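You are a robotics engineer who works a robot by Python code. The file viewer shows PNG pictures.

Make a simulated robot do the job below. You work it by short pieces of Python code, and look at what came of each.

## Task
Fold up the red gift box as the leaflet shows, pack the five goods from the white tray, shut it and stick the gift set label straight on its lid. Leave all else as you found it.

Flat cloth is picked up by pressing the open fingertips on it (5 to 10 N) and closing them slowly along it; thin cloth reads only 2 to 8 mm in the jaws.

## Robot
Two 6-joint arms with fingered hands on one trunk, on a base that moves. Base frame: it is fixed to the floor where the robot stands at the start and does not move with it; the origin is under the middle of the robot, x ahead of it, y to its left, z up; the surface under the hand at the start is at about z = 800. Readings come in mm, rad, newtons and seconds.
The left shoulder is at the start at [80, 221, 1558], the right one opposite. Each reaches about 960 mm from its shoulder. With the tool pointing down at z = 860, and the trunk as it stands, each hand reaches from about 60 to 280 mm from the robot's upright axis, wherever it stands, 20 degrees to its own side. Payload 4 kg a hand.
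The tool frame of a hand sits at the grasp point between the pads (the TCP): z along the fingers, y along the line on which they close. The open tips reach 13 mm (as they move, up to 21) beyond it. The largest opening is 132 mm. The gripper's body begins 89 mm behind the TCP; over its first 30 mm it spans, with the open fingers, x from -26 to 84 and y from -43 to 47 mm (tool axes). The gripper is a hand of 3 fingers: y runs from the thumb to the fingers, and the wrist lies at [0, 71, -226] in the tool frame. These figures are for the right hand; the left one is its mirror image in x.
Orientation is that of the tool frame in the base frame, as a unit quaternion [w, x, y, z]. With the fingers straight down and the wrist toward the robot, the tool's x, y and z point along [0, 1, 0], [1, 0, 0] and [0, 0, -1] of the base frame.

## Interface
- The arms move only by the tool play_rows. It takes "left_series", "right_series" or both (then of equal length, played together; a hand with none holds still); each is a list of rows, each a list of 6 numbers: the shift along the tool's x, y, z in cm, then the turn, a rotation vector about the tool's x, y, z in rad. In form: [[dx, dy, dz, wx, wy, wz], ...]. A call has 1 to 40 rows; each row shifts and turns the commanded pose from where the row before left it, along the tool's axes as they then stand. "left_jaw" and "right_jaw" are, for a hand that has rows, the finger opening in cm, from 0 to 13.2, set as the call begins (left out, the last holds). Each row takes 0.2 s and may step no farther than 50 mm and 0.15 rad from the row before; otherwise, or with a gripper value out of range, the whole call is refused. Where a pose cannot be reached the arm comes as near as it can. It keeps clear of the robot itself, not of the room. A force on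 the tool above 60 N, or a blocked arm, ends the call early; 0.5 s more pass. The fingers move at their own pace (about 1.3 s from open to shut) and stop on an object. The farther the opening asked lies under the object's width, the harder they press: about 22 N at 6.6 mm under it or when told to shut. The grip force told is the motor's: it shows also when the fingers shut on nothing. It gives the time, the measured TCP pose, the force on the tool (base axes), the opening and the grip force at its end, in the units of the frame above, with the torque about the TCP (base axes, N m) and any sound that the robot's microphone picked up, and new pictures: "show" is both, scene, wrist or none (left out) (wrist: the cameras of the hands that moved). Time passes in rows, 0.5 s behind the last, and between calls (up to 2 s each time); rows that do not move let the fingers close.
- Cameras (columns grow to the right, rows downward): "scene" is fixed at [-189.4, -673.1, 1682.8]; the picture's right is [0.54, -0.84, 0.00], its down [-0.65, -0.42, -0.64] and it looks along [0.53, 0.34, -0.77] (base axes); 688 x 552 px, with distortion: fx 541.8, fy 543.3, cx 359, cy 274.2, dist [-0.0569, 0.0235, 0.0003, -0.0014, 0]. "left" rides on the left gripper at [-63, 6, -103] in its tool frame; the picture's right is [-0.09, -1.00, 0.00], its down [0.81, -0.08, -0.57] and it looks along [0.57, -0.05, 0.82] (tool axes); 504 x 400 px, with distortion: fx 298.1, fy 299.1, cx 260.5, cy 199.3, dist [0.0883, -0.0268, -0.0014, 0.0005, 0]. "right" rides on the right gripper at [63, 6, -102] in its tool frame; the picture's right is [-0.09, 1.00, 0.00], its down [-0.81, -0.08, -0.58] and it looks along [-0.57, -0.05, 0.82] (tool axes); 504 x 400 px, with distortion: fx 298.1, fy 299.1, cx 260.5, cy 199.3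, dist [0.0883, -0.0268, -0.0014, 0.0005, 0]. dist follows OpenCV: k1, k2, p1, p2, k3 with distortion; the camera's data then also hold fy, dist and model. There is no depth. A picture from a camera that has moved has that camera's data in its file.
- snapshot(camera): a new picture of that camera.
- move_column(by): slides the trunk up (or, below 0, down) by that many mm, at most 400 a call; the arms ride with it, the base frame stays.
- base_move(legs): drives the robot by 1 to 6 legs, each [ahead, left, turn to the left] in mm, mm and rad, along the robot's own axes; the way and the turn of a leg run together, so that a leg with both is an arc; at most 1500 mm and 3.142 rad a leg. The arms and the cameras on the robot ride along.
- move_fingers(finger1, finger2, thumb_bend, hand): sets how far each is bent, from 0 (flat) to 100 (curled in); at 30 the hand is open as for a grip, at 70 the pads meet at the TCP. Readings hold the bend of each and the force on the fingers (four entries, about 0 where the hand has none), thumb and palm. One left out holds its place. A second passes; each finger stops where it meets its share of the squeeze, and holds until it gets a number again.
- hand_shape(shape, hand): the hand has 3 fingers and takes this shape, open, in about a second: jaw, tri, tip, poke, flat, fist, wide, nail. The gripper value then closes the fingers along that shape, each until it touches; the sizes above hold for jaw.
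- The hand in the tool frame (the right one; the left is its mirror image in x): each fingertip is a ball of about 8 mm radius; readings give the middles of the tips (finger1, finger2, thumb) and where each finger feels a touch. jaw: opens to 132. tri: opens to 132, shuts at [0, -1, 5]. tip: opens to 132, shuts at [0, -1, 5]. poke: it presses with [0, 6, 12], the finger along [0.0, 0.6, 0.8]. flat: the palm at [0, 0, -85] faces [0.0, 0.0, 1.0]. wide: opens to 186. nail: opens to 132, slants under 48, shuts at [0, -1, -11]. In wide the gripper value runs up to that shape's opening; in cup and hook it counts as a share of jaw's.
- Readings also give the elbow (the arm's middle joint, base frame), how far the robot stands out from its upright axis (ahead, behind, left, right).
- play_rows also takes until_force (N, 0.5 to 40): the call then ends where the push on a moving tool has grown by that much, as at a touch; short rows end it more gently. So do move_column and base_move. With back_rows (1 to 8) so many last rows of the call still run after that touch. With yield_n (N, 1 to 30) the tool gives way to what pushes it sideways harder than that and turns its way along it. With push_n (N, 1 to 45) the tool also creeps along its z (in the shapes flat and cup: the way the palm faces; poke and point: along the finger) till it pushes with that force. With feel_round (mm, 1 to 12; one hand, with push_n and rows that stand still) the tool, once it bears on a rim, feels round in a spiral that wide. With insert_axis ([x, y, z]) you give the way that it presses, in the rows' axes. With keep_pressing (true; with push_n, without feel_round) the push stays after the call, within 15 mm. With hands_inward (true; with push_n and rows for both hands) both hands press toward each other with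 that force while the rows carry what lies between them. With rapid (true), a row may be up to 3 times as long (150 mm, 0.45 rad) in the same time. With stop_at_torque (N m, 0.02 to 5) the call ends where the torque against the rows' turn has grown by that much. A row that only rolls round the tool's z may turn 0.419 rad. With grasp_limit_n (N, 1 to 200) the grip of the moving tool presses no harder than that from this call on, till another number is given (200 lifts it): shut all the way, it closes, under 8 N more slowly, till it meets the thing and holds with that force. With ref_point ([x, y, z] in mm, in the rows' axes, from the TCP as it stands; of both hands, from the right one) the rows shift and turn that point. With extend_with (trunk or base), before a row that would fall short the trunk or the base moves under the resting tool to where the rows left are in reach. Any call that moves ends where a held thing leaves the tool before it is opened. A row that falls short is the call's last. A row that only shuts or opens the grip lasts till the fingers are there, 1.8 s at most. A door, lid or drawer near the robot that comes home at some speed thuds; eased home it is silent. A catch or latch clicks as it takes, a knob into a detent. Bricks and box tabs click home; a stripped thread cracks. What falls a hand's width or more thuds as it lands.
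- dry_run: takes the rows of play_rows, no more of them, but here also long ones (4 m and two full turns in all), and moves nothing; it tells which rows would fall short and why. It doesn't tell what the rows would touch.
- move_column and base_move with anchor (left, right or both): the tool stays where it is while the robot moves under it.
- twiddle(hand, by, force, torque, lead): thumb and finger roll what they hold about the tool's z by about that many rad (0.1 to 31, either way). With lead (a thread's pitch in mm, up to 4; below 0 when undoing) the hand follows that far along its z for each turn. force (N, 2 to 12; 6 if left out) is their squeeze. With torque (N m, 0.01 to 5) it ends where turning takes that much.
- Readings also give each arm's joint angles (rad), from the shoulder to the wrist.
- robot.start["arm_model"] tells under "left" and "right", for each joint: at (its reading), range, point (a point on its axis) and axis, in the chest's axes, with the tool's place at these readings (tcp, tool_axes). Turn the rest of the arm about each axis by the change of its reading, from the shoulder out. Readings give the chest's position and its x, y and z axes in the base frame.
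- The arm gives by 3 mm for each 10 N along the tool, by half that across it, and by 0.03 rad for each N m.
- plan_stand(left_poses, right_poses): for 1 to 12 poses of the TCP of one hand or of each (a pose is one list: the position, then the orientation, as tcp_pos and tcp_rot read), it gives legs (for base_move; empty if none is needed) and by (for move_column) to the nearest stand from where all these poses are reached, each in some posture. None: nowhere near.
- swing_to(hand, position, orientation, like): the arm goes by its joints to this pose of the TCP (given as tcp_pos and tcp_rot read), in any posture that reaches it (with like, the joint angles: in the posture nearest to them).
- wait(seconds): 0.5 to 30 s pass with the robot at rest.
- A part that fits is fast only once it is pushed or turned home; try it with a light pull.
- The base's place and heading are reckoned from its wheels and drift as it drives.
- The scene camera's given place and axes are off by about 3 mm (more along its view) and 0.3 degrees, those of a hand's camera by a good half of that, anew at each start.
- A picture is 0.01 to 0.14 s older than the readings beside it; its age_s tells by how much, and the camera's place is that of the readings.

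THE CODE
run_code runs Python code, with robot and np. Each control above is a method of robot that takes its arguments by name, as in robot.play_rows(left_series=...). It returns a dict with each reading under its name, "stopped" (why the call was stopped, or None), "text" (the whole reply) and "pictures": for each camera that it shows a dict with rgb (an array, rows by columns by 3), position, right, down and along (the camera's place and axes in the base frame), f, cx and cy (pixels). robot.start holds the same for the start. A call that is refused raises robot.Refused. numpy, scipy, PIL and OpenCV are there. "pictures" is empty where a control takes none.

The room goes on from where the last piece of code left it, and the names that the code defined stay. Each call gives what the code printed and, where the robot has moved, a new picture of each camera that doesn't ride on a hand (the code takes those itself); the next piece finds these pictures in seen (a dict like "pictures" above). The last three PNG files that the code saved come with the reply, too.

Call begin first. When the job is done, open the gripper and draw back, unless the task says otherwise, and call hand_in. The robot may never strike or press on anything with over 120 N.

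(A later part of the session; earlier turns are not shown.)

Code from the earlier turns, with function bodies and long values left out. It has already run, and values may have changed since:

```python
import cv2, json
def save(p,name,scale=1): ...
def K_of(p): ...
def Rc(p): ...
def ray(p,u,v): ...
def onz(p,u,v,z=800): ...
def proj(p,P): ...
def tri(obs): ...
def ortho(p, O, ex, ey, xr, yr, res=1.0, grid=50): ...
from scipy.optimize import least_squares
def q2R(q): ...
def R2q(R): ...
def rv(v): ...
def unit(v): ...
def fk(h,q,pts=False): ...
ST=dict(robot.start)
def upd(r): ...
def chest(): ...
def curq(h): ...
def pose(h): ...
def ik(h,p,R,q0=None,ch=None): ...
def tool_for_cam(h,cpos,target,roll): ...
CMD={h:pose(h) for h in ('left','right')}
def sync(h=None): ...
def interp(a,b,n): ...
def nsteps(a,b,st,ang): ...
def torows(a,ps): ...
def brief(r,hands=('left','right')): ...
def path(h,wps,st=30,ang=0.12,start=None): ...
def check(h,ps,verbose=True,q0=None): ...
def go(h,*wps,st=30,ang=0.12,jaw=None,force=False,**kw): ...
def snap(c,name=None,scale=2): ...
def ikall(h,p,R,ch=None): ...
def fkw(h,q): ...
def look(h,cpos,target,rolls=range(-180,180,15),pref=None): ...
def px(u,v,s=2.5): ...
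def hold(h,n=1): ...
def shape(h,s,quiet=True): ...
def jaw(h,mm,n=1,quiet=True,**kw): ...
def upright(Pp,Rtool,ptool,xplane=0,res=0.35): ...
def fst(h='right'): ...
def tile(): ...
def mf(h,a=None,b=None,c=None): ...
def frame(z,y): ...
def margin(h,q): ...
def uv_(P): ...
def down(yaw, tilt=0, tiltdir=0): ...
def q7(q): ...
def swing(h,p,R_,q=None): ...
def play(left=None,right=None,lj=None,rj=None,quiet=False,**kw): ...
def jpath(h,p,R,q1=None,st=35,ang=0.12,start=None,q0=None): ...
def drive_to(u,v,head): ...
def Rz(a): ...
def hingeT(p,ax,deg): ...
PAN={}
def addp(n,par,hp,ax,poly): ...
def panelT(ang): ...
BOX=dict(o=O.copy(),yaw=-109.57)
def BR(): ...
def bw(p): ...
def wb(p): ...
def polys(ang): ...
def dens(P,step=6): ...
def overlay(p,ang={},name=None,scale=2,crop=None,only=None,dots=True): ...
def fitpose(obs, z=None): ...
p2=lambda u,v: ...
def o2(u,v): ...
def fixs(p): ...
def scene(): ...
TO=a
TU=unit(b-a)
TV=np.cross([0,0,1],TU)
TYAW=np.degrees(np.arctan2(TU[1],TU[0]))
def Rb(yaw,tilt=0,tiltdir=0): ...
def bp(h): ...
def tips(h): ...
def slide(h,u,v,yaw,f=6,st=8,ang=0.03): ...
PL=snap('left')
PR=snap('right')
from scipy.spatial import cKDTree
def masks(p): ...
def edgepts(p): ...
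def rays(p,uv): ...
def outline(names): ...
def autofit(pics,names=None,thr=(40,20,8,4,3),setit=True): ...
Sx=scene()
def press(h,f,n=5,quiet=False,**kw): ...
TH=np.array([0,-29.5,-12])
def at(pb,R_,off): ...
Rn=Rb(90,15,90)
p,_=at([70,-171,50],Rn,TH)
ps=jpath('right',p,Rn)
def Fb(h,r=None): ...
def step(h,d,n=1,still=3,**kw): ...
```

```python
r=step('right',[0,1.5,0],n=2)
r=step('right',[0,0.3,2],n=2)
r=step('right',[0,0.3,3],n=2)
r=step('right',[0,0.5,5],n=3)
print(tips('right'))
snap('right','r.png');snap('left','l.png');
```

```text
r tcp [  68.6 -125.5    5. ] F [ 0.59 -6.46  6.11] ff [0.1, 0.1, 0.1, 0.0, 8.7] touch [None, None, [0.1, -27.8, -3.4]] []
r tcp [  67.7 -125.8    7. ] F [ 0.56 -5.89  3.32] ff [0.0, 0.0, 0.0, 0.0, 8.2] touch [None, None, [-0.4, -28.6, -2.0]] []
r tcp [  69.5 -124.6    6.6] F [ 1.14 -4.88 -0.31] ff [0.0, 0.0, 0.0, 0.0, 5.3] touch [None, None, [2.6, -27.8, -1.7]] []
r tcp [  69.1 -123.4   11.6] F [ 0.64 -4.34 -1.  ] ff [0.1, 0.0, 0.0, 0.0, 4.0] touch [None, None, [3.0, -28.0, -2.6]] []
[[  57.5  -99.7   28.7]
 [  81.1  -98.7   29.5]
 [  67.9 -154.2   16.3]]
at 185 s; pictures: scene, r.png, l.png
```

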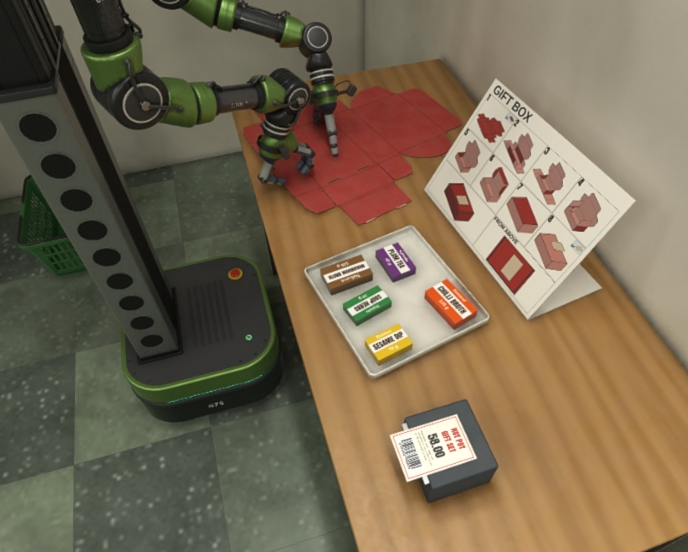

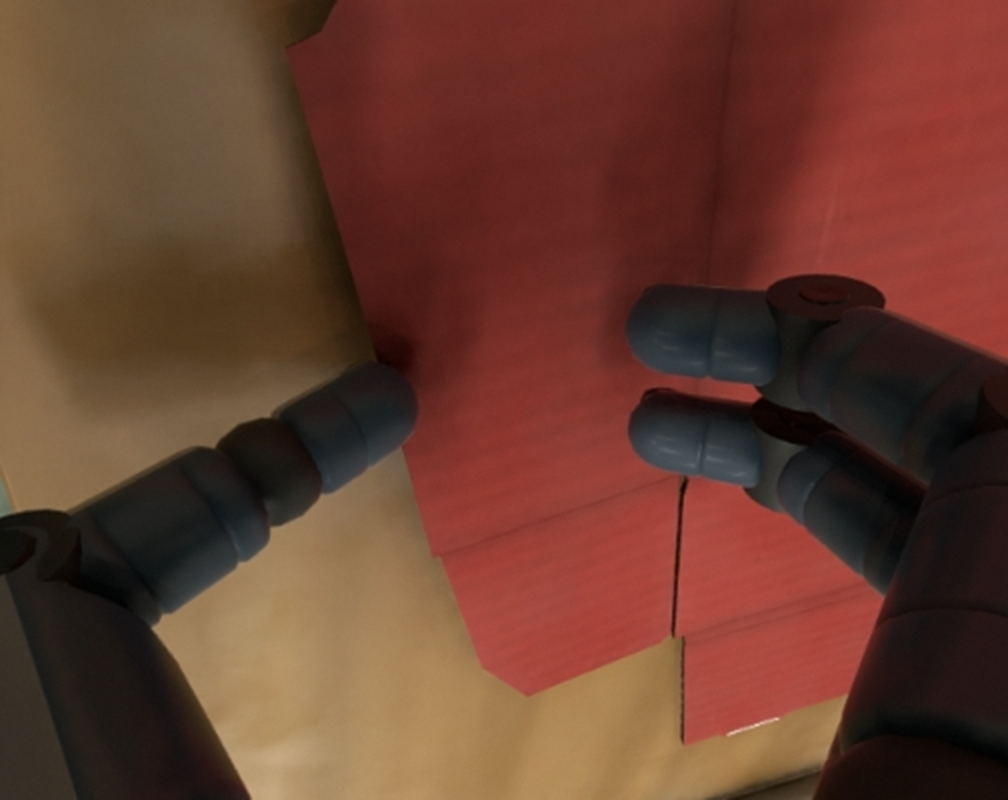

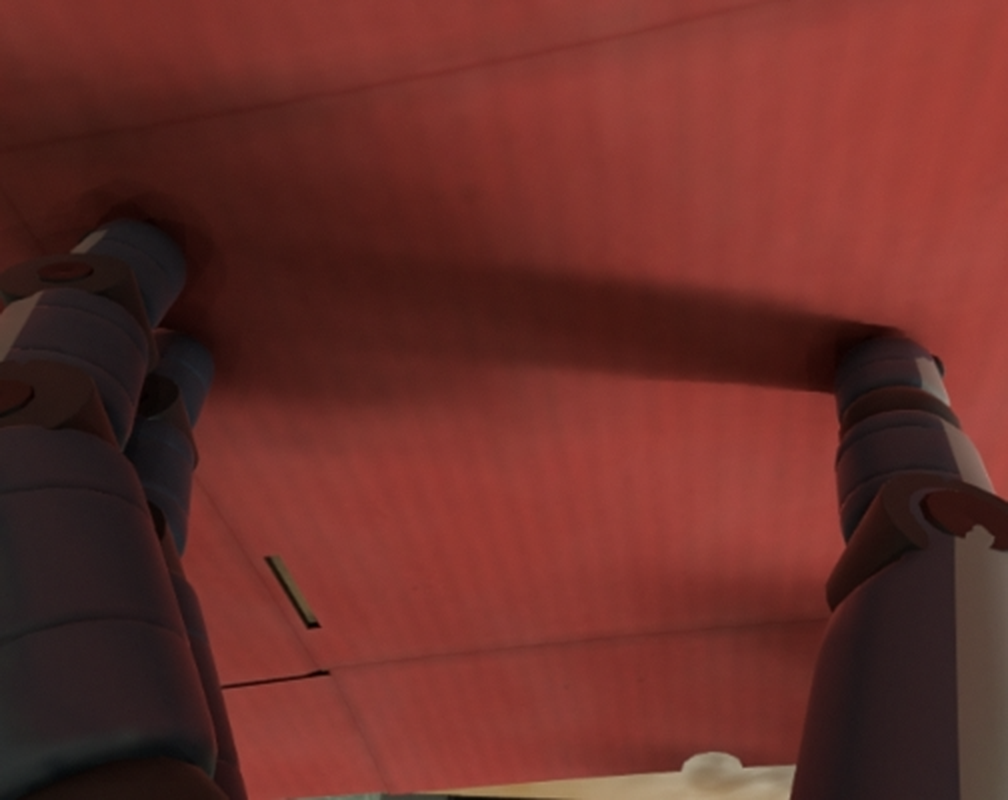

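```python
fst('left'); print(bp('left'),Fb('left'))
NAIL=np.array([0,-28,-2.5])
def cpt(h,off): return wb(CMD[h][0]+CMD[h][1]@np.array(off,float))
c=cpt('right',NAIL); hy,hz=-77.5,-1.
rad=np.hypot(c[1]-hy,c[2]-hz); al=np.degrees(np.arctan2(c[2]-hz,hy-c[1])); print(c,rad,al)
for a in (12,18,25,32,40):
    t=np.array([c[0],hy-rad*np.cos(np.radians(a)),hz+rad*np.sin(np.radians(a))])
    r=step('right',t-cpt('right',NAIL),n=3)
    F=Fb('right',r); er=np.array([0,-np.cos(np.radians(a)),np.sin(np.radians(a))]); et=np.array([0,np.sin(np.radians(a)),np.cos(np.radians(a))])
    print('   a',a,'rad %.1f Fr %.2f Ft %.2f'%(rad,F@er,F@et))
    if ST['right_finger forces'][4]<0.3: print('lost'); break
    rad+=np.clip((F@er-3.5)*0.3,-1,1)
overlay(snap('right'),{'front':a},'r.png');overlay(snap('left'),{'front':a},'l.png');
```

```text
jaw 131.6 0.1 [30.0, 30.0, 18.0] [[-12.1, 73.8, 5.0], [11.6, 73.8, 6.2], [-1.3, -74.6, 4.7]] [1.3, 5.6, 0.0, 0.0, 6.7, 0.0]
[-37.   33.7  12.8] [-1.81  0.42 13.2 ]
[  69.29011159 -149.67954543    9.91691097] 73.00045016282517 8.600606129429448
r tcp [  69.  -121.8   16.9] F [-0.08  0.21  0.1 ] ff [0.0, 0.0, 0.1, 0.0, 0.1] touch None []
   a 12 rad 73.0 Fr -0.18 Ft 0.14
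lost
at 186 s; pictures: scene, r.png, l.png
```

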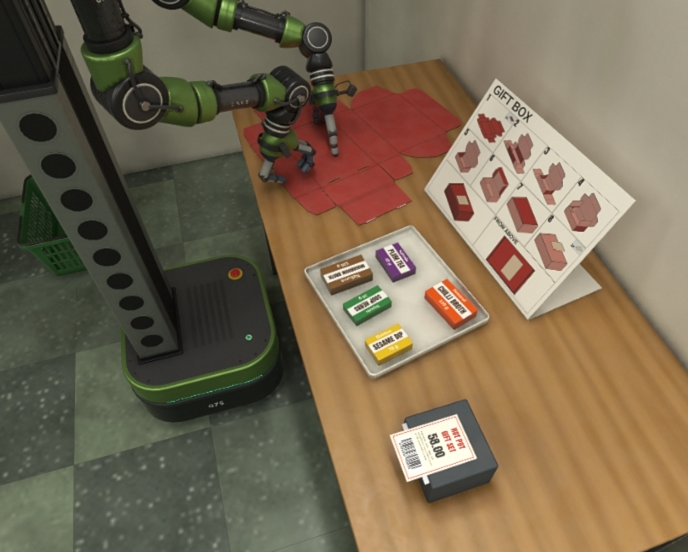

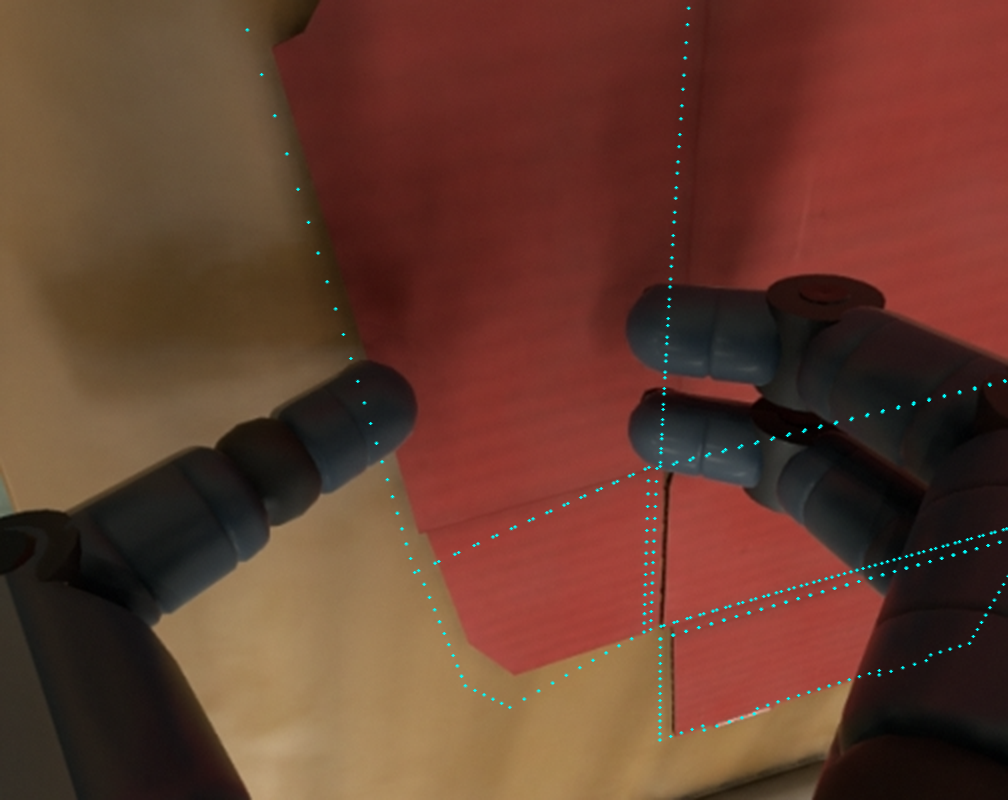

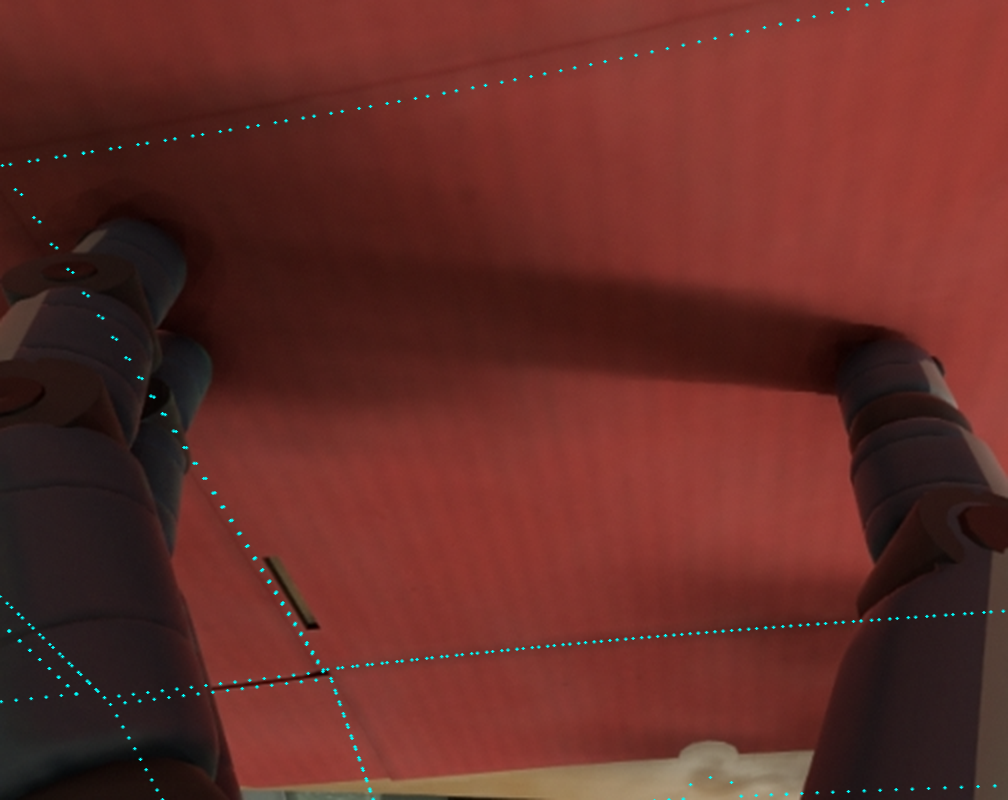

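```python
PR=snap('right'); PL=snap('left'); Sx=scene()
autofit([Sx],setit=False); autofit([PR],setit=False)
def outline_im(p,ang,name,scale=3,crop=None): return overlay(p,ang,name,scale,crop)
# fit with crease features in the right picture
fitpose([(PR,p2(669,474),(124,-82,0)),(PR,p2(673,733),(280,-76,0)),(PR,p2(669,628),(200,-82,0))])
def fitang(p,uv,panel,flat,key,base={},a0=5):
    def f(a):
        ang=dict(base); ang[key]=a[0]; T=panelT(ang)[panel]; return proj(p,bw(T[:3,:3]@np.r_[flat,0]+T[:3,3]))[0]-uv
    s=least_squares(f,[a0]); return round(float(s.x[0]),1),s.fun.round(1)
print(fitang(PR,p2(273,47),'front',(10,-155),'front'),fitang(PR,p2(421,533),'front',(122,-155),'front'),fitang(PR,p2(514,675),'efR',(199,-138),'front'))
overlay(PR,{'front':0},'r.png');
```

```text
fit [ 719.3   42.2 -112.7] inl 535 / 604 med 1.1 uv [342. 203.] rel yaw 15.3
fit [ 717.3   41.1 -112.2] inl 514 / 546 med 0.4 uv [345. 202.] rel yaw 15.8
{'o': array([716.69477412,  42.43145225, 802.        ]), 'yaw': np.float64(-111.72019390664286)} [ 0.4 -1.2  1.7  1.9 -1.6  0.4]
(-8.2, array([1.5, 2.8])) (-0.9, array([-0.3,  0. ])) (-0.3, array([ 0.8, -0.2]))
at 186 s; pictures: r.png
```

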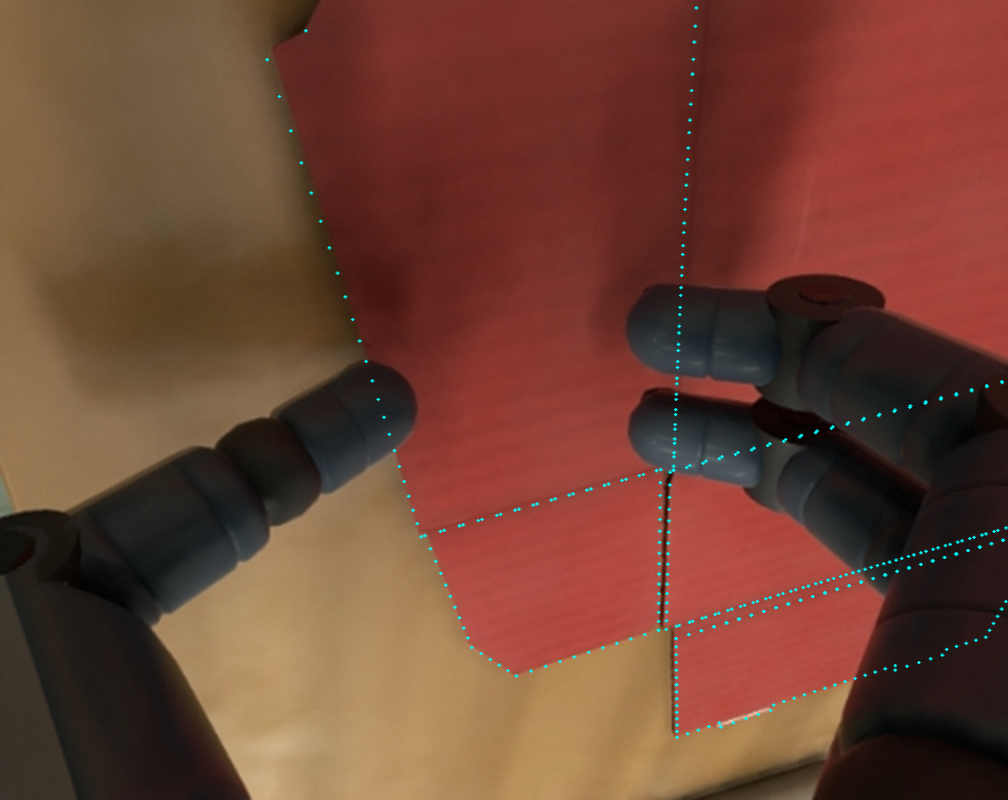

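```python
def rel(h,d,**kw):
    p,R_=CMD[h]; return go(h,(p+BR()@np.array(d,float),R_),**kw)
rel('right',[0,-25,25],quiet=True)
sync('left'); rel('left',[0,0,25],quiet=True)
go('left',(bw([20,5,30]),Rb(180)),jaw=70,quiet=True)
go('left',(bw([20,5,8]),None),st=4,until_force=4,quiet=True)
press('left',22,n=8); fst('left')
PR=snap('right'); autofit([PR])
Rn=Rb(90,28,90)
go('right',at([45,-168,25],Rn,TH),quiet=True)
r=go('right',at([45,-168,2],Rn,TH),st=2,until_force=2.5)
print(tips('right'))
r=step('right',[0,0,-0.5])
overlay(snap('right'),{},'r.png');
```

```text
t=190.3 stop=stopped in row 5 (left hand): the force on the tool changed by as much as was asked; the commanded pose now lies on the row's line, as far along as the tool got
 l p=[712.   23.6 817.3] dcmd=[-1.9  1.6  7.3] dang=0.010 F=[-0.2, 0.6, -0.5] gap=70.0 ff=[0.1, 0.0, 0.1, 0.0, 0.0, 0.1]
  left joints allow a turn about the tool's z of: [1.571, -0.698]
  stopped in row 5 (left hand): the force on the tool changed by as much as was asked; the commanded pose now lies on the row's line, as far along as the tool got
t=192.2 stop=None
 l p=[712.   25.  817.2] dcmd=[ 0.   1.4 -0.1] dang=0.008 F=[-3.3, 4.8, 21.9] gap=70.0 ff=[8.3, 6.4, 0.1, 0.0, 6.0, 0.0]
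  left_mean force: [-3.25, 4.23, 19.71]
  left_still pressing with: 22
  left_touch: [[-13.6, 45.1, 14.0], [10.2, 44.3, 13.4], [-1.9, -47.6, 13.9]]
  right_mean force: [-0.12, 0.14, 0.07]
  left joints allow a turn about the tool's z of: [1.396, -0.698]
jaw 70.0 0.0 [48.0, 49.0, 49.0] [[-12.3, 44.6, 5.2], [11.8, 42.8, 4.5], [0.0, -44.3, 4.5]] [8.3, 6.4, 0.1, 0.0, 6.0, 0.0]
fit [ 718.7   44.4 -112.4] inl 588 / 652 med 0.4 uv [341. 201.] rel yaw 15.6
t=196.6 stop=stopped in row 11 (right hand): the force on the tool changed by as much as was asked; the commanded pose now lies on the row's line, as far along as the tool got
 r p=[575.8  53.4 813.5] dcmd=[ 0.3 -1.4  6.2] dang=0.004 F=[-0.3, 1.4, 1.1] gap=39.4 ff=[0.0, 0.0, 0.0, 0.1, 1.5, 0.0]
  left_still pressing with: 22
  left_touch: [[-13.4, 45.0, 14.4], [9.8, 43.8, 14.1], [-2.3, -48.8, 13.1]]
  right_touch: [None, None, [-2.4, -28.7, -1.6]]
  right joints allow a turn about the tool's z of: [2.443, -3.316]
  stopped in row 11 (right hand): the force on the tool changed by as much as was asked; the commanded pose now lies on the row's line, as far along as the tool got
[[  34.7 -116.5   33.8]
 [  58.3 -115.8   34.7]
 [  44.9 -166.6    8.8]]
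r tcp [  46.2 -135.6   11.5] F [-0.53  0.1   1.8 ] ff [0.1, 0.0, 0.1, 0.0, 1.6] touch [None, None, [-1.6, -28.8, -0.4]] []
at 198 s; pictures: scene, r.png
```

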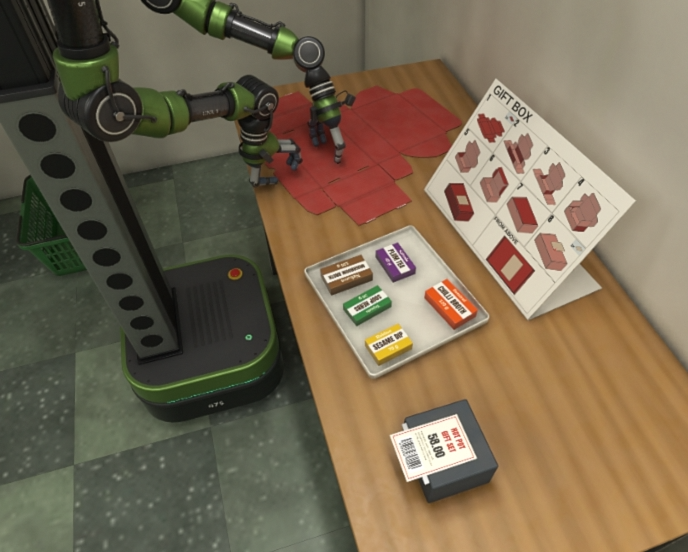

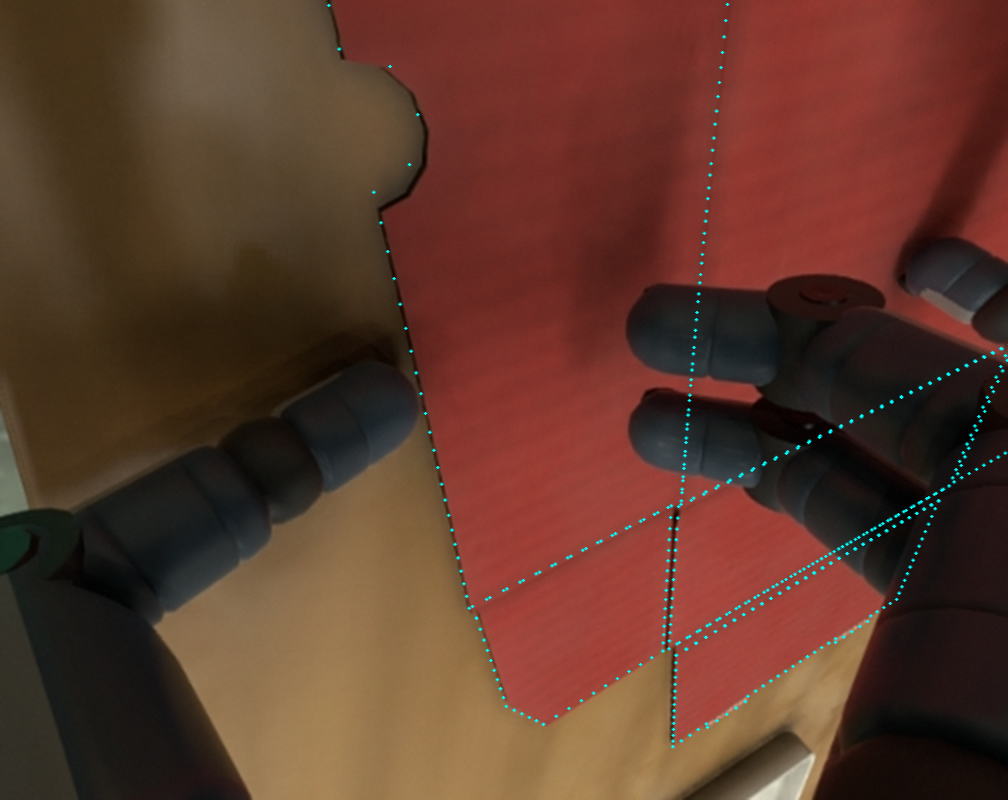

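```python
def mpt(h,off):
    p,R_=pose(h); return wb(p+R_@np.array(off,float)).round(1)
NAIL=np.array([0,-28.5,-1.5])
for d in (4,2,2,2,2,2,2,2):
    r=step('right',[0,d,0],n=2); print('   nail',mpt('right',NAIL))
    if Fb('right',r)[1]<-8: break
overlay(snap('right'),{},'r.png');
```

```text
r tcp [  45.3 -131.6   11.2] F [ 0.2  -0.97  2.99] ff [0.0, 0.0, 0.0, 0.0, 3.0] touch [None, None, [0.9, -28.9, -0.8]] []
   nail [  45.3 -157.4   -0.9]
r tcp [  44.6 -129.8   10.3] F [-0.22 -1.54  2.92] ff [0.0, 0.0, 0.0, 0.1, 2.5] touch [None, None, [-0.1, -28.3, -2.6]] []
   nail [  44.6 -155.7   -1.8]
r tcp [  45.1 -129.    10.7] F [ 0.28 -2.06  3.44] ff [0.0, 0.0, 0.0, 0.1, 4.5] touch [None, None, [-0.5, -27.7, -2.4]] []
   nail [  45.1 -154.8   -1.4]
r tcp [  45.  -128.7   10.8] F [-0.18 -4.92  4.3 ] ff [0.0, 0.1, 0.1, 0.0, 5.6] touch [None, None, [-0.9, -28.1, -2.6]] []
   nail [  45.1 -154.5   -1.3]
r tcp [  45.1 -128.5   10.6] F [ 0.67 -8.51  6.28] ff [0.0, 0.1, 0.1, 0.1, 11.3] touch [None, None, [0.0, -27.2, -2.5]] []
   nail [  45.1 -154.5   -1.3]
at 204 s; pictures: scene, r.png
```

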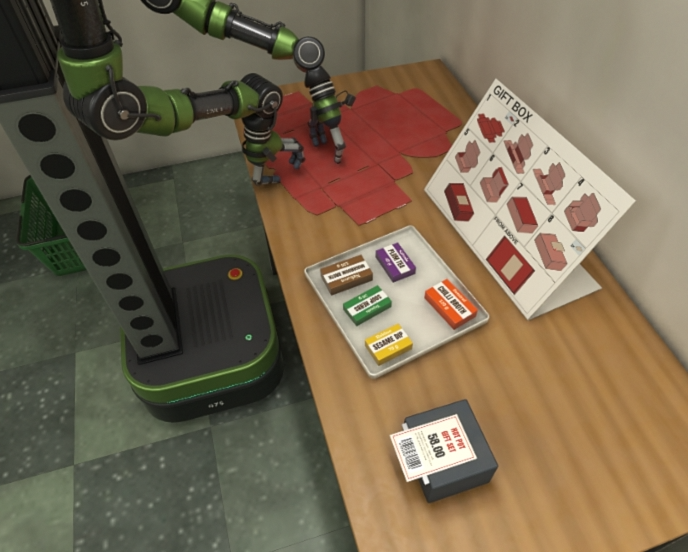

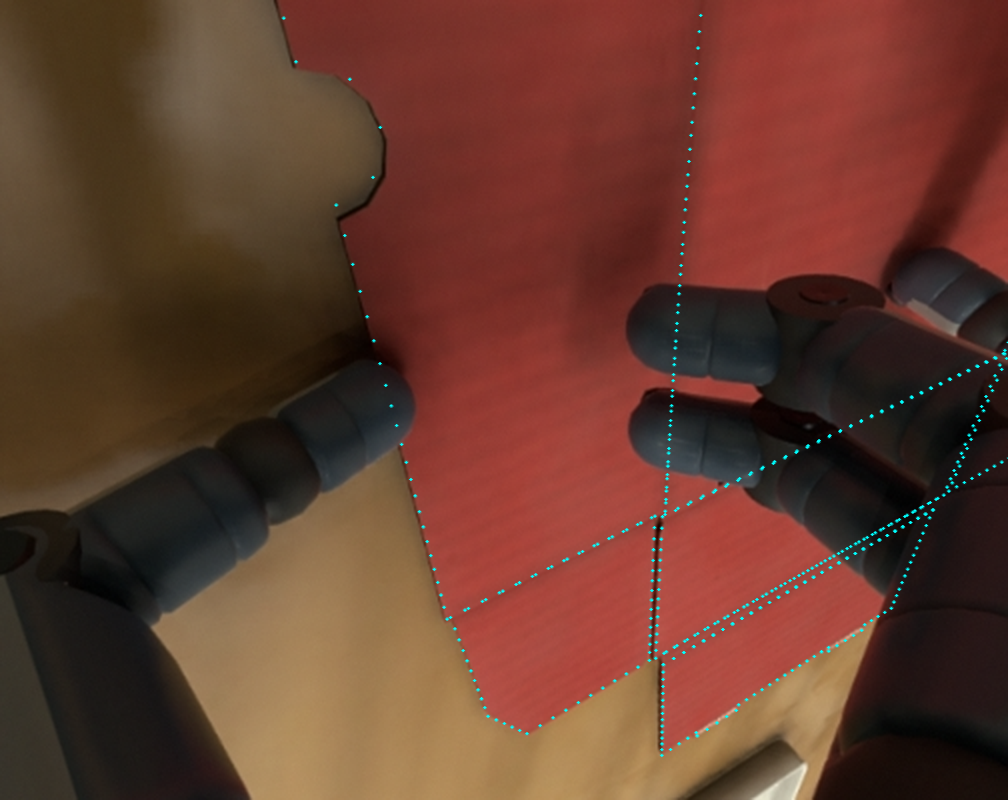

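```python
c=cpt('right',NAIL); hy,hz=-81,-1.
rad=np.hypot(c[1]-hy,c[2]-hz); print(c,rad)
for a in (0,2,4,7,10,14,18,23,28,34,40):
    t=np.array([c[0],hy-rad*np.cos(np.radians(a)),hz+rad*np.sin(np.radians(a))])
    r=step('right',t-cpt('right',NAIL),n=2)
    F=Fb('right',r); er=np.array([0,-np.cos(np.radians(a)),np.sin(np.radians(a))]); et=np.array([0,np.sin(np.radians(a)),np.cos(np.radians(a))])
    print('   a',a,'rad %.1f Fr %.2f Ft %.2f'%(rad,F@er,F@et),mpt('right',NAIL))
    if ST['right_finger forces'][4]<0.3: print('lost'); break
    rad+=np.clip((F@er-8)*0.3,-1,1)
overlay(snap('right'),{'front':a},'r.png');overlay(snap('left'),{'front':a},'l.png');
```

```text
[  46.12428156 -149.37739849   -1.14392065] 68.37754995161818
r tcp [  44.9 -128.    11. ] F [-0.09 -8.42  4.88] ff [0.1, 0.1, 0.0, 0.0, 10.7] touch [None, None, [-0.1, -27.9, -2.4]] []
   a 0 rad 68.4 Fr 8.42 Ft 4.88 [  44.9 -153.9   -0.9]
r tcp [  46.  -128.5   11.4] F [-0.08 -6.46  1.9 ] ff [0.0, 0.1, 0.0, 0.0, 7.5] touch [None, None, [-1.6, -29.2, -2.1]] []
   a 2 rad 68.5 Fr 6.52 Ft 1.67 [  45.9 -154.4   -0.5]
r tcp [  44.8 -127.    12.7] F [-0.01 -6.99 -0.66] ff [0.1, 0.0, 0.0, 0.0, 7.4] touch [None, None, [-0.8, -29.0, -2.1]] []
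   a 4 rad 68.1 Fr 6.93 Ft -1.15 [  44.9 -152.9    0.7]
r tcp [  45.1 -127.5   15.3] F [ 0.07 -7.54 -1.06] ff [0.1, 0.0, 0.0, 0.0, 7.0] touch [None, None, [0.0, -29.0, -2.1]] []
   a 7 rad 67.7 Fr 7.35 Ft -1.97 [  45.2 -153.5    3.3]
r tcp [  46.3 -126.9   18.8] F [-0.47 -7.33 -0.51] ff [0.0, 0.0, 0.1, 0.0, 7.1] touch [None, None, [0.4, -29.0, -0.9]] []
   a 10 rad 67.5 Fr 7.13 Ft -1.78 [  46.3 -152.8    6.8]
r tcp [  46.8 -125.2   23.1] F [ 1.19 -7.33 -1.7 ] ff [0.0, 0.0, 0.1, 0.1, 6.9] touch [None, None, [0.3, -28.5, -2.3]] []
   a 14 rad 67.3 Fr 6.70 Ft -3.42 [  46.8 -151.1   11.1]
r tcp [  44.1 -118.9   29.8] F [-0.01  0.09  0.24] ff [0.0, 0.0, 0.0, 0.1, 0.1] touch None []
   a 18 rad 66.9 Fr -0.01 Ft 0.26 [  44.2 -144.7   17.6]
lost
at 214 s; pictures: scene, r.png, l.png
```

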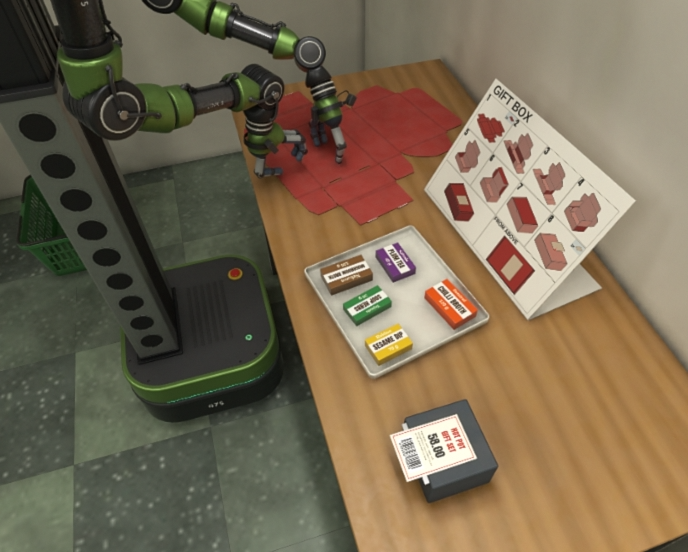

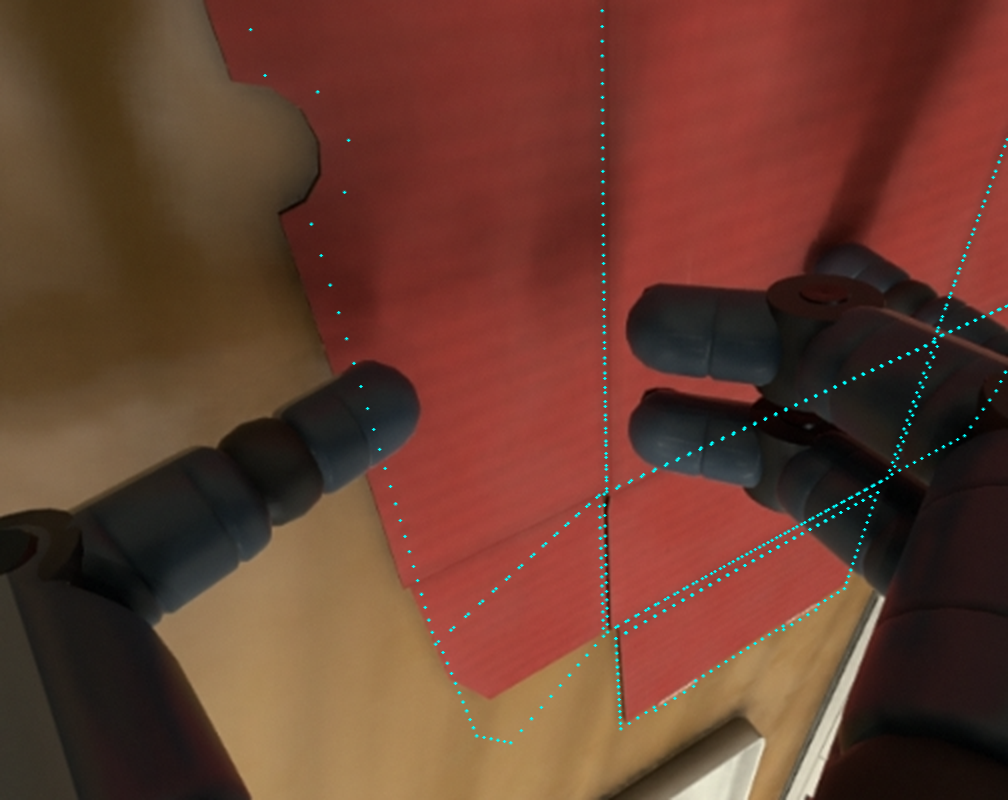

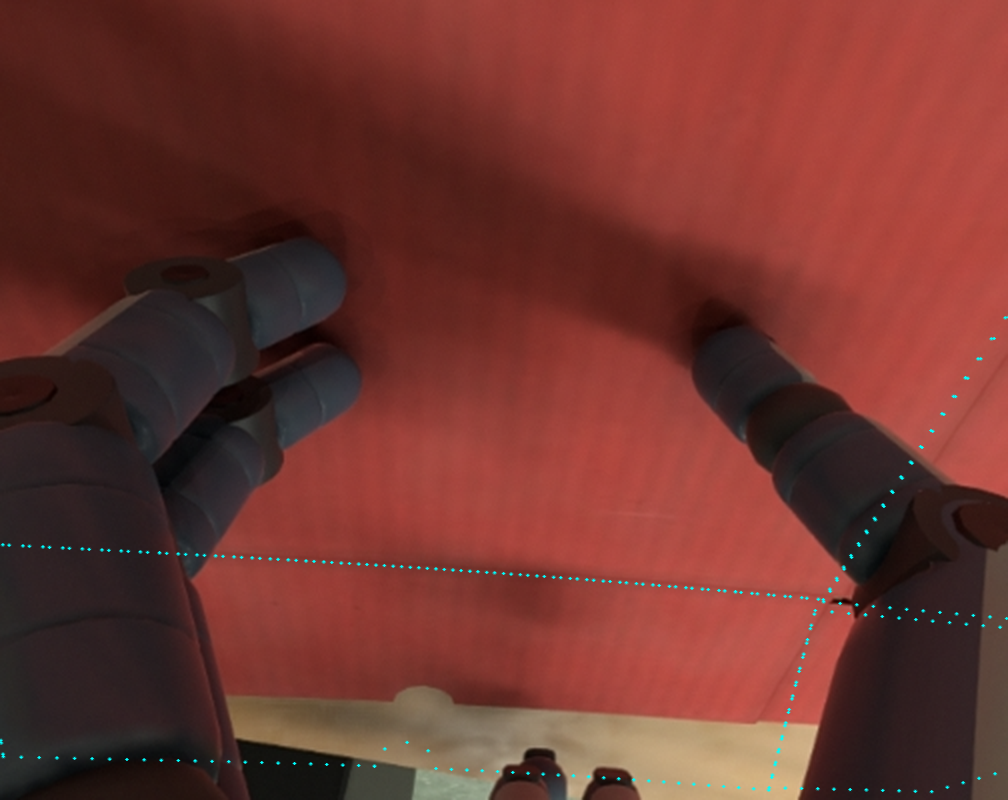

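```python
rel('right',[20,-20,60],quiet=True)
shape('right','jaw')
def tp(u,v,z): 
    P=TO+u*TU+v*TV; P[2]=802+z; return P
def Rt_(yaw,tilt=0,tiltdir=0): return Rz(TYAW)@down(yaw,tilt,tiltdir)
play(right=jpath('right',tp(560,-20,230),Rt_(30,25,150)),quiet=True)
sync('left')
autofit([scene()]); b0=dict(BOX); print(uv_(BOX['o']))
r=slide('left',281,171,BOX['yaw']-10,f=25,st=6)
BOX['o']=(BOX['o']+b0['o'])/2; BOX['yaw']=(BOX['yaw']+b0['yaw'])/2
Sx=scene(); autofit([Sx]); overlay(Sx,{},'s.png',3,(200,40,520,280)); overlay(snap('right'),{},'r.png'); print(tips('left'))
```

```text
Traceback (most recent call last):
  File "code37", line 7, in <module>
    play(right=jpath('right',tp(560,-20,230),Rt_(30,25,150)),quiet=True)
               ~~~~~^^^^^^^^^^^^^^^^^^^^^^^^^^^^^^^^^^^^^^^^
  File "code23", line 23, in jpath
    if not sol: raise Exception('no ik')
                ^^^^^^^^^^^^^^^^^^^^^^^^
Exception: no ik
at 216 s; pictures: scene
```

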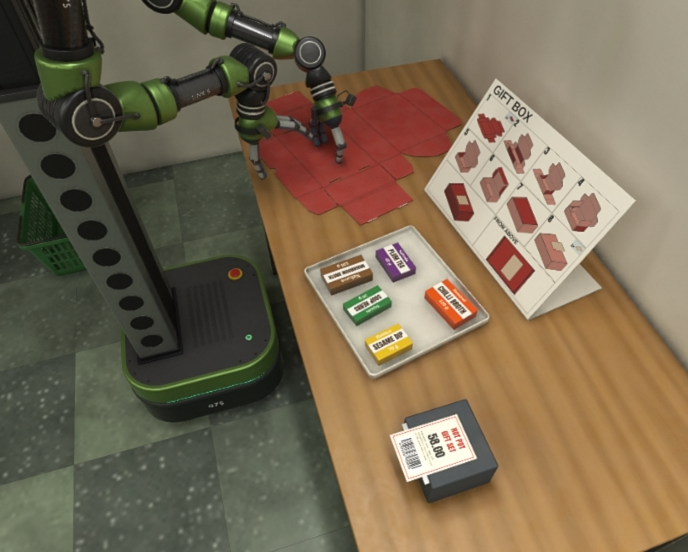

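```python
p,R_,q=look('right',tp(580,40,330),tp(330,170,0))
ps=jpath('right',p,R_,q); print([wb(x[0]).round().tolist() for x in ps]); play(right=ps,quiet=True)
sync('left')
autofit([scene()]); b0=dict(BOX); print(uv_(BOX['o']))
r=slide('left',281,171,BOX['yaw']-10,f=25,st=6)
BOX['o']=(BOX['o']+b0['o'])/2; BOX['yaw']=(BOX['yaw']+b0['yaw'])/2
Sx=scene(); autofit([Sx]); overlay(Sx,{},'s.png',3,(200,40,520,280)); overlay(snap('right'),{},'r.png'); print(tips('left'))
```

```text
look roll 75 [ 521.  -17. 1040.] [ 0.82 -0.24 -0.52]
right jpath n 20 q [-0.47 -0.33  1.82  0.04 -1.7   0.2 ] -> [ 0.7  -0.69  1.99  1.53 -1.57  0.62] zmin 891
[[70.0, -147.0, 90.0], [72.0, -154.0, 89.0], [73.0, -160.0, 90.0], [74.0, -166.0, 91.0], [75.0, -170.0, 94.0], [75.0, -174.0, 97.0], [75.0, -176.0, 102.0], [75.0, -178.0, 108.0], [75.0, -179.0, 114.0], [76.0, -178.0, 122.0], [77.0, -177.0, 130.0], [79.0, -176.0, 140.0], [82.0, -174.0, 150.0], [86.0, -171.0, 161.0], [91.0, -168.0, 172.0], [97.0, -166.0, 184.0], [105.0, -163.0, 197.0], [113.0, -161.0, 210.0], [122.0, -160.0, 224.0], [132.0, -159.0, 238.0]]
t=219.8 stop=None
 l p=[713.6  21.9 816.8] dcmd=[ 1.6 -3.1 -0.4] dang=0.007 F=[-0.5, -0.7, 22.0] gap=68.3 ff=[10.7, 5.4, 0.0, 0.1, 4.9, 0.0]
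 r p=[527.9  35.5 951.4] dcmd=[  6.5  52.9 -88.6] dang=0.794 F=[0.2, 0.2, 0.3] gap=131.6 ff=[0.1, 0.0, 0.0, 0.0, 0.0, 0.1]
  left_still pressing with: 22
  left_touch: [[-12.2, 43.0, 13.9], [11.2, 44.1, 13.3], [-0.3, -48.0, 13.1]]
  right hand out of reach, approached as far as the arm can: row 14 (row 14: the arm would meet the robot's body; short by 11.0 mm and 0.105 rad)
  right joints allow a turn about the tool's z of: [0.0, -4.189]
Traceback (most recent call last):
  File "code38", line 3, in <module>
    ps=jpath('right',p,R_,q); print([wb(x[0]).round().tolist() for x in ps]); play(right=ps,quiet=True)
                                                                              ~~~~^^^^^^^^^^^^^^^^^^^^^
  File "code23", line 16, in play
    raise Exception('fell short')
Exception: fell short
at 220 s; pictures: scene
```

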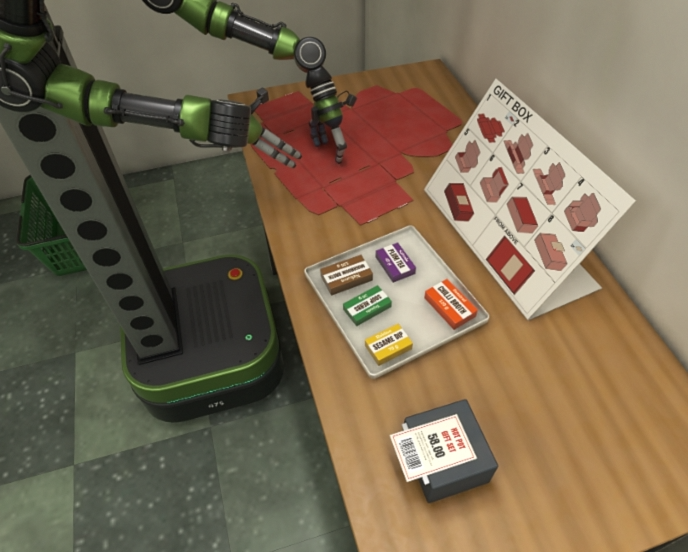

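```python
print(ST['right_joint angles'], fk('right',curq('right'),True)[2].round())
def dry(left=None,right=None,verbose=True):
    n=max(len(left or []),len(right or [])); a={}
    k=int(np.ceil(n/40))
    for h,ps in (('left',left),('right',right)):
        if ps:
            ps=list(ps)+[ps[-1]]*(n-len(ps)); ps=ps[::-1][::k][::-1]; a[h+'_series']=torows(CMD[h],ps)
    r=robot.dry_run(**a)
    if verbose: print('dry:',r['text'])
    return r
def elbow_ok(h,q):
    e=fk(h,q,True)[2][2]; return e[0]>40 or abs(e[1])>215
def look(h,cpos,target,rolls=range(-180,180,15),pref=None):
    best=None; q0=curq(h)
    for roll in rolls:
        p,Rt=tool_for_cam(h,np.array(cpos,float),np.array(target,float),np.radians(roll))
        q,err=ik(h,p,Rt)
        if err>0.005 or not elbow_ok(h,q) or q[4]*q0[4]<0: continue
        c=abs(q-q0).sum()-6*min(margin(h,q),0.4)-3*min(abs(q[4]),0.5)
        if best is None or c<best[0]: best=(c,roll,p,Rt,q)
    if best is None: raise Exception('no look pose')
    print('look roll',best[1],wb(best[2]).round(),(best[3][:,2]@BR()).round(2))
    return best[2],best[3],best[4]
p,R_,q=look('right',tp(620,160,330),tp(330,170,0))
ps=jpath('right',p,R_,q); print([wb(x[0]).round().tolist() for x in ps]); r=dry(right=ps); print(r.keys())
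```

```text
[0.288, -0.572, 0.0, 1.932, 1.018, -1.602, 0.464] [[  74. -221.  104.]
 [  74. -221.    0.]
 [ -88. -173. -336.]
 [   7. -201. -396.]
 [ 225. -265. -444.]
 [ 233. -205. -479.]]
look roll 75 [181. -83. 239.] [-0.45  0.73 -0.51]
right jpath n 6 q [ 0.28 -0.56  1.93  1.02 -1.6   0.48] -> [ 0.59 -0.21  1.69  1.52 -1.91  0.79] zmin 961
[[91.0, -153.0, 159.0], [104.0, -135.0, 171.0], [120.0, -118.0, 185.0], [138.0, -103.0, 201.0], [159.0, -92.0, 220.0], [181.0, -83.0, 239.0]]
dry: right hand would fall short: row 1, 2, 3, 4, 5, 6 (row 1: the arm would meet the robot's body; short by 24.0 mm and 0.105 rad; another posture of the arm reaches the last pose; with extend_with the robot looks for a place from which the rows are in reach)
right fingertips at the last pose, as now bent (base frame): [[567.0, -154.0, 1003.0], [555.0, -140.0, 987.0], [593.0, -31.0, 1082.0]]
dict_keys(['stopped', 'text', 'right hand would fall short', 'right fingertips at the last pose, as now bent (base frame)', 'pictures'])
at 220 s; pictures: scene
```

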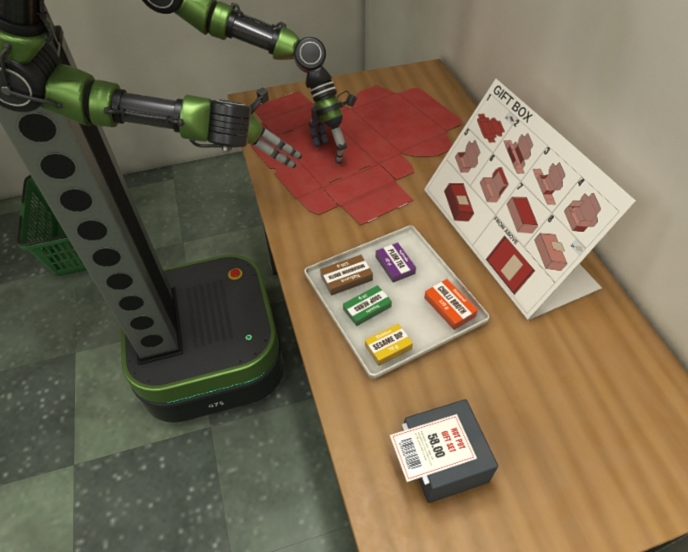

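```python
def qpath(h,qs,st=35,ang=0.12,end=None):
    a=CMD[h]; q0,_=ik(h,*a); out=[]
    for j,q1 in enumerate(qs):
        q1=np.array(q1,float); n=max(1,int(abs(q1-q0).max()/0.1))
        while True:
            ps=[fkw(h,q0+(q1-q0)*i/n) for i in range(1,n+1)]
            if end is not None and j==len(qs)-1: ps[-1]=end
            if all(nsteps(x,y,st,ang)==1 for x,y in zip([a]+ps[:-1],ps)): break
            n+=1
            assert n<200
        out+=ps; a=ps[-1]; q0=q1
    return out
def run(left=None,right=None,**kw):
    r=dry(left,right,False)
    if 'fall short' in r['text']: raise Exception(r['text'])
    return play(left,right,**kw)
ps=qpath('right',[[0.26,-0.42,1.85,1.02,-1.6,0.48],q],end=(p,R_)); print([wb(x[0]).round().tolist() for x in ps])
run(right=ps,quiet=True)
sync('left')
autofit([scene()]); b0=dict(BOX); print(uv_(BOX['o']))
r=slide('left',281,171,BOX['yaw']-10,f=25,st=6)
BOX['o']=(BOX['o']+b0['o'])/2; BOX['yaw']=(BOX['yaw']+b0['yaw'])/2
Sx=scene(); autofit([Sx]); overlay(Sx,{},'s.png',3,(200,40,520,280)); overlay(snap('right'),{},'r.png'); print(tips('left'))
```

```text
[[96.0, -145.0, 151.0], [110.0, -116.0, 154.0], [118.0, -108.0, 164.0], [127.0, -100.0, 176.0], [138.0, -93.0, 190.0], [151.0, -88.0, 205.0], [165.0, -84.0, 222.0], [181.0, -83.0, 239.0]]
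fit [ 721.4   40.7 -112.4] inl 522 / 592 med 1.2 uv [342. 205.] rel yaw 15.7
[342. 205.]
left check err 0.000 jump 0.02 margin 0.93 [-0.29  0.03  1.23  0.73 -1.08  1.68]
t=226.5 stop=None
 l p=[725.2  88.2 815.9] dcmd=[ 4.9 -4.  -1.8] dang=0.015 F=[2.7, -5.9, 23.3] gap=55.6 ff=[8.6, 7.1, 0.0, 0.1, 8.1, 0.0]
  left_touch: [[-10.5, 31.7, 13.0], [13.4, 31.1, 12.9], [2.5, -40.3, 13.0]]
  left joints allow a turn about the tool's z of: [5.236, -0.873]
fit [ 721.4   40.9 -112.4] inl 527 / 606 med 1.1 uv [342. 205.] rel yaw 15.6
[[-75.6   2.6   8.9]
 [-79.8 -21.2  10.7]
 [ -7.8 -20.7  11.3]]
at 226 s; pictures: scene, s.png, r.png
```

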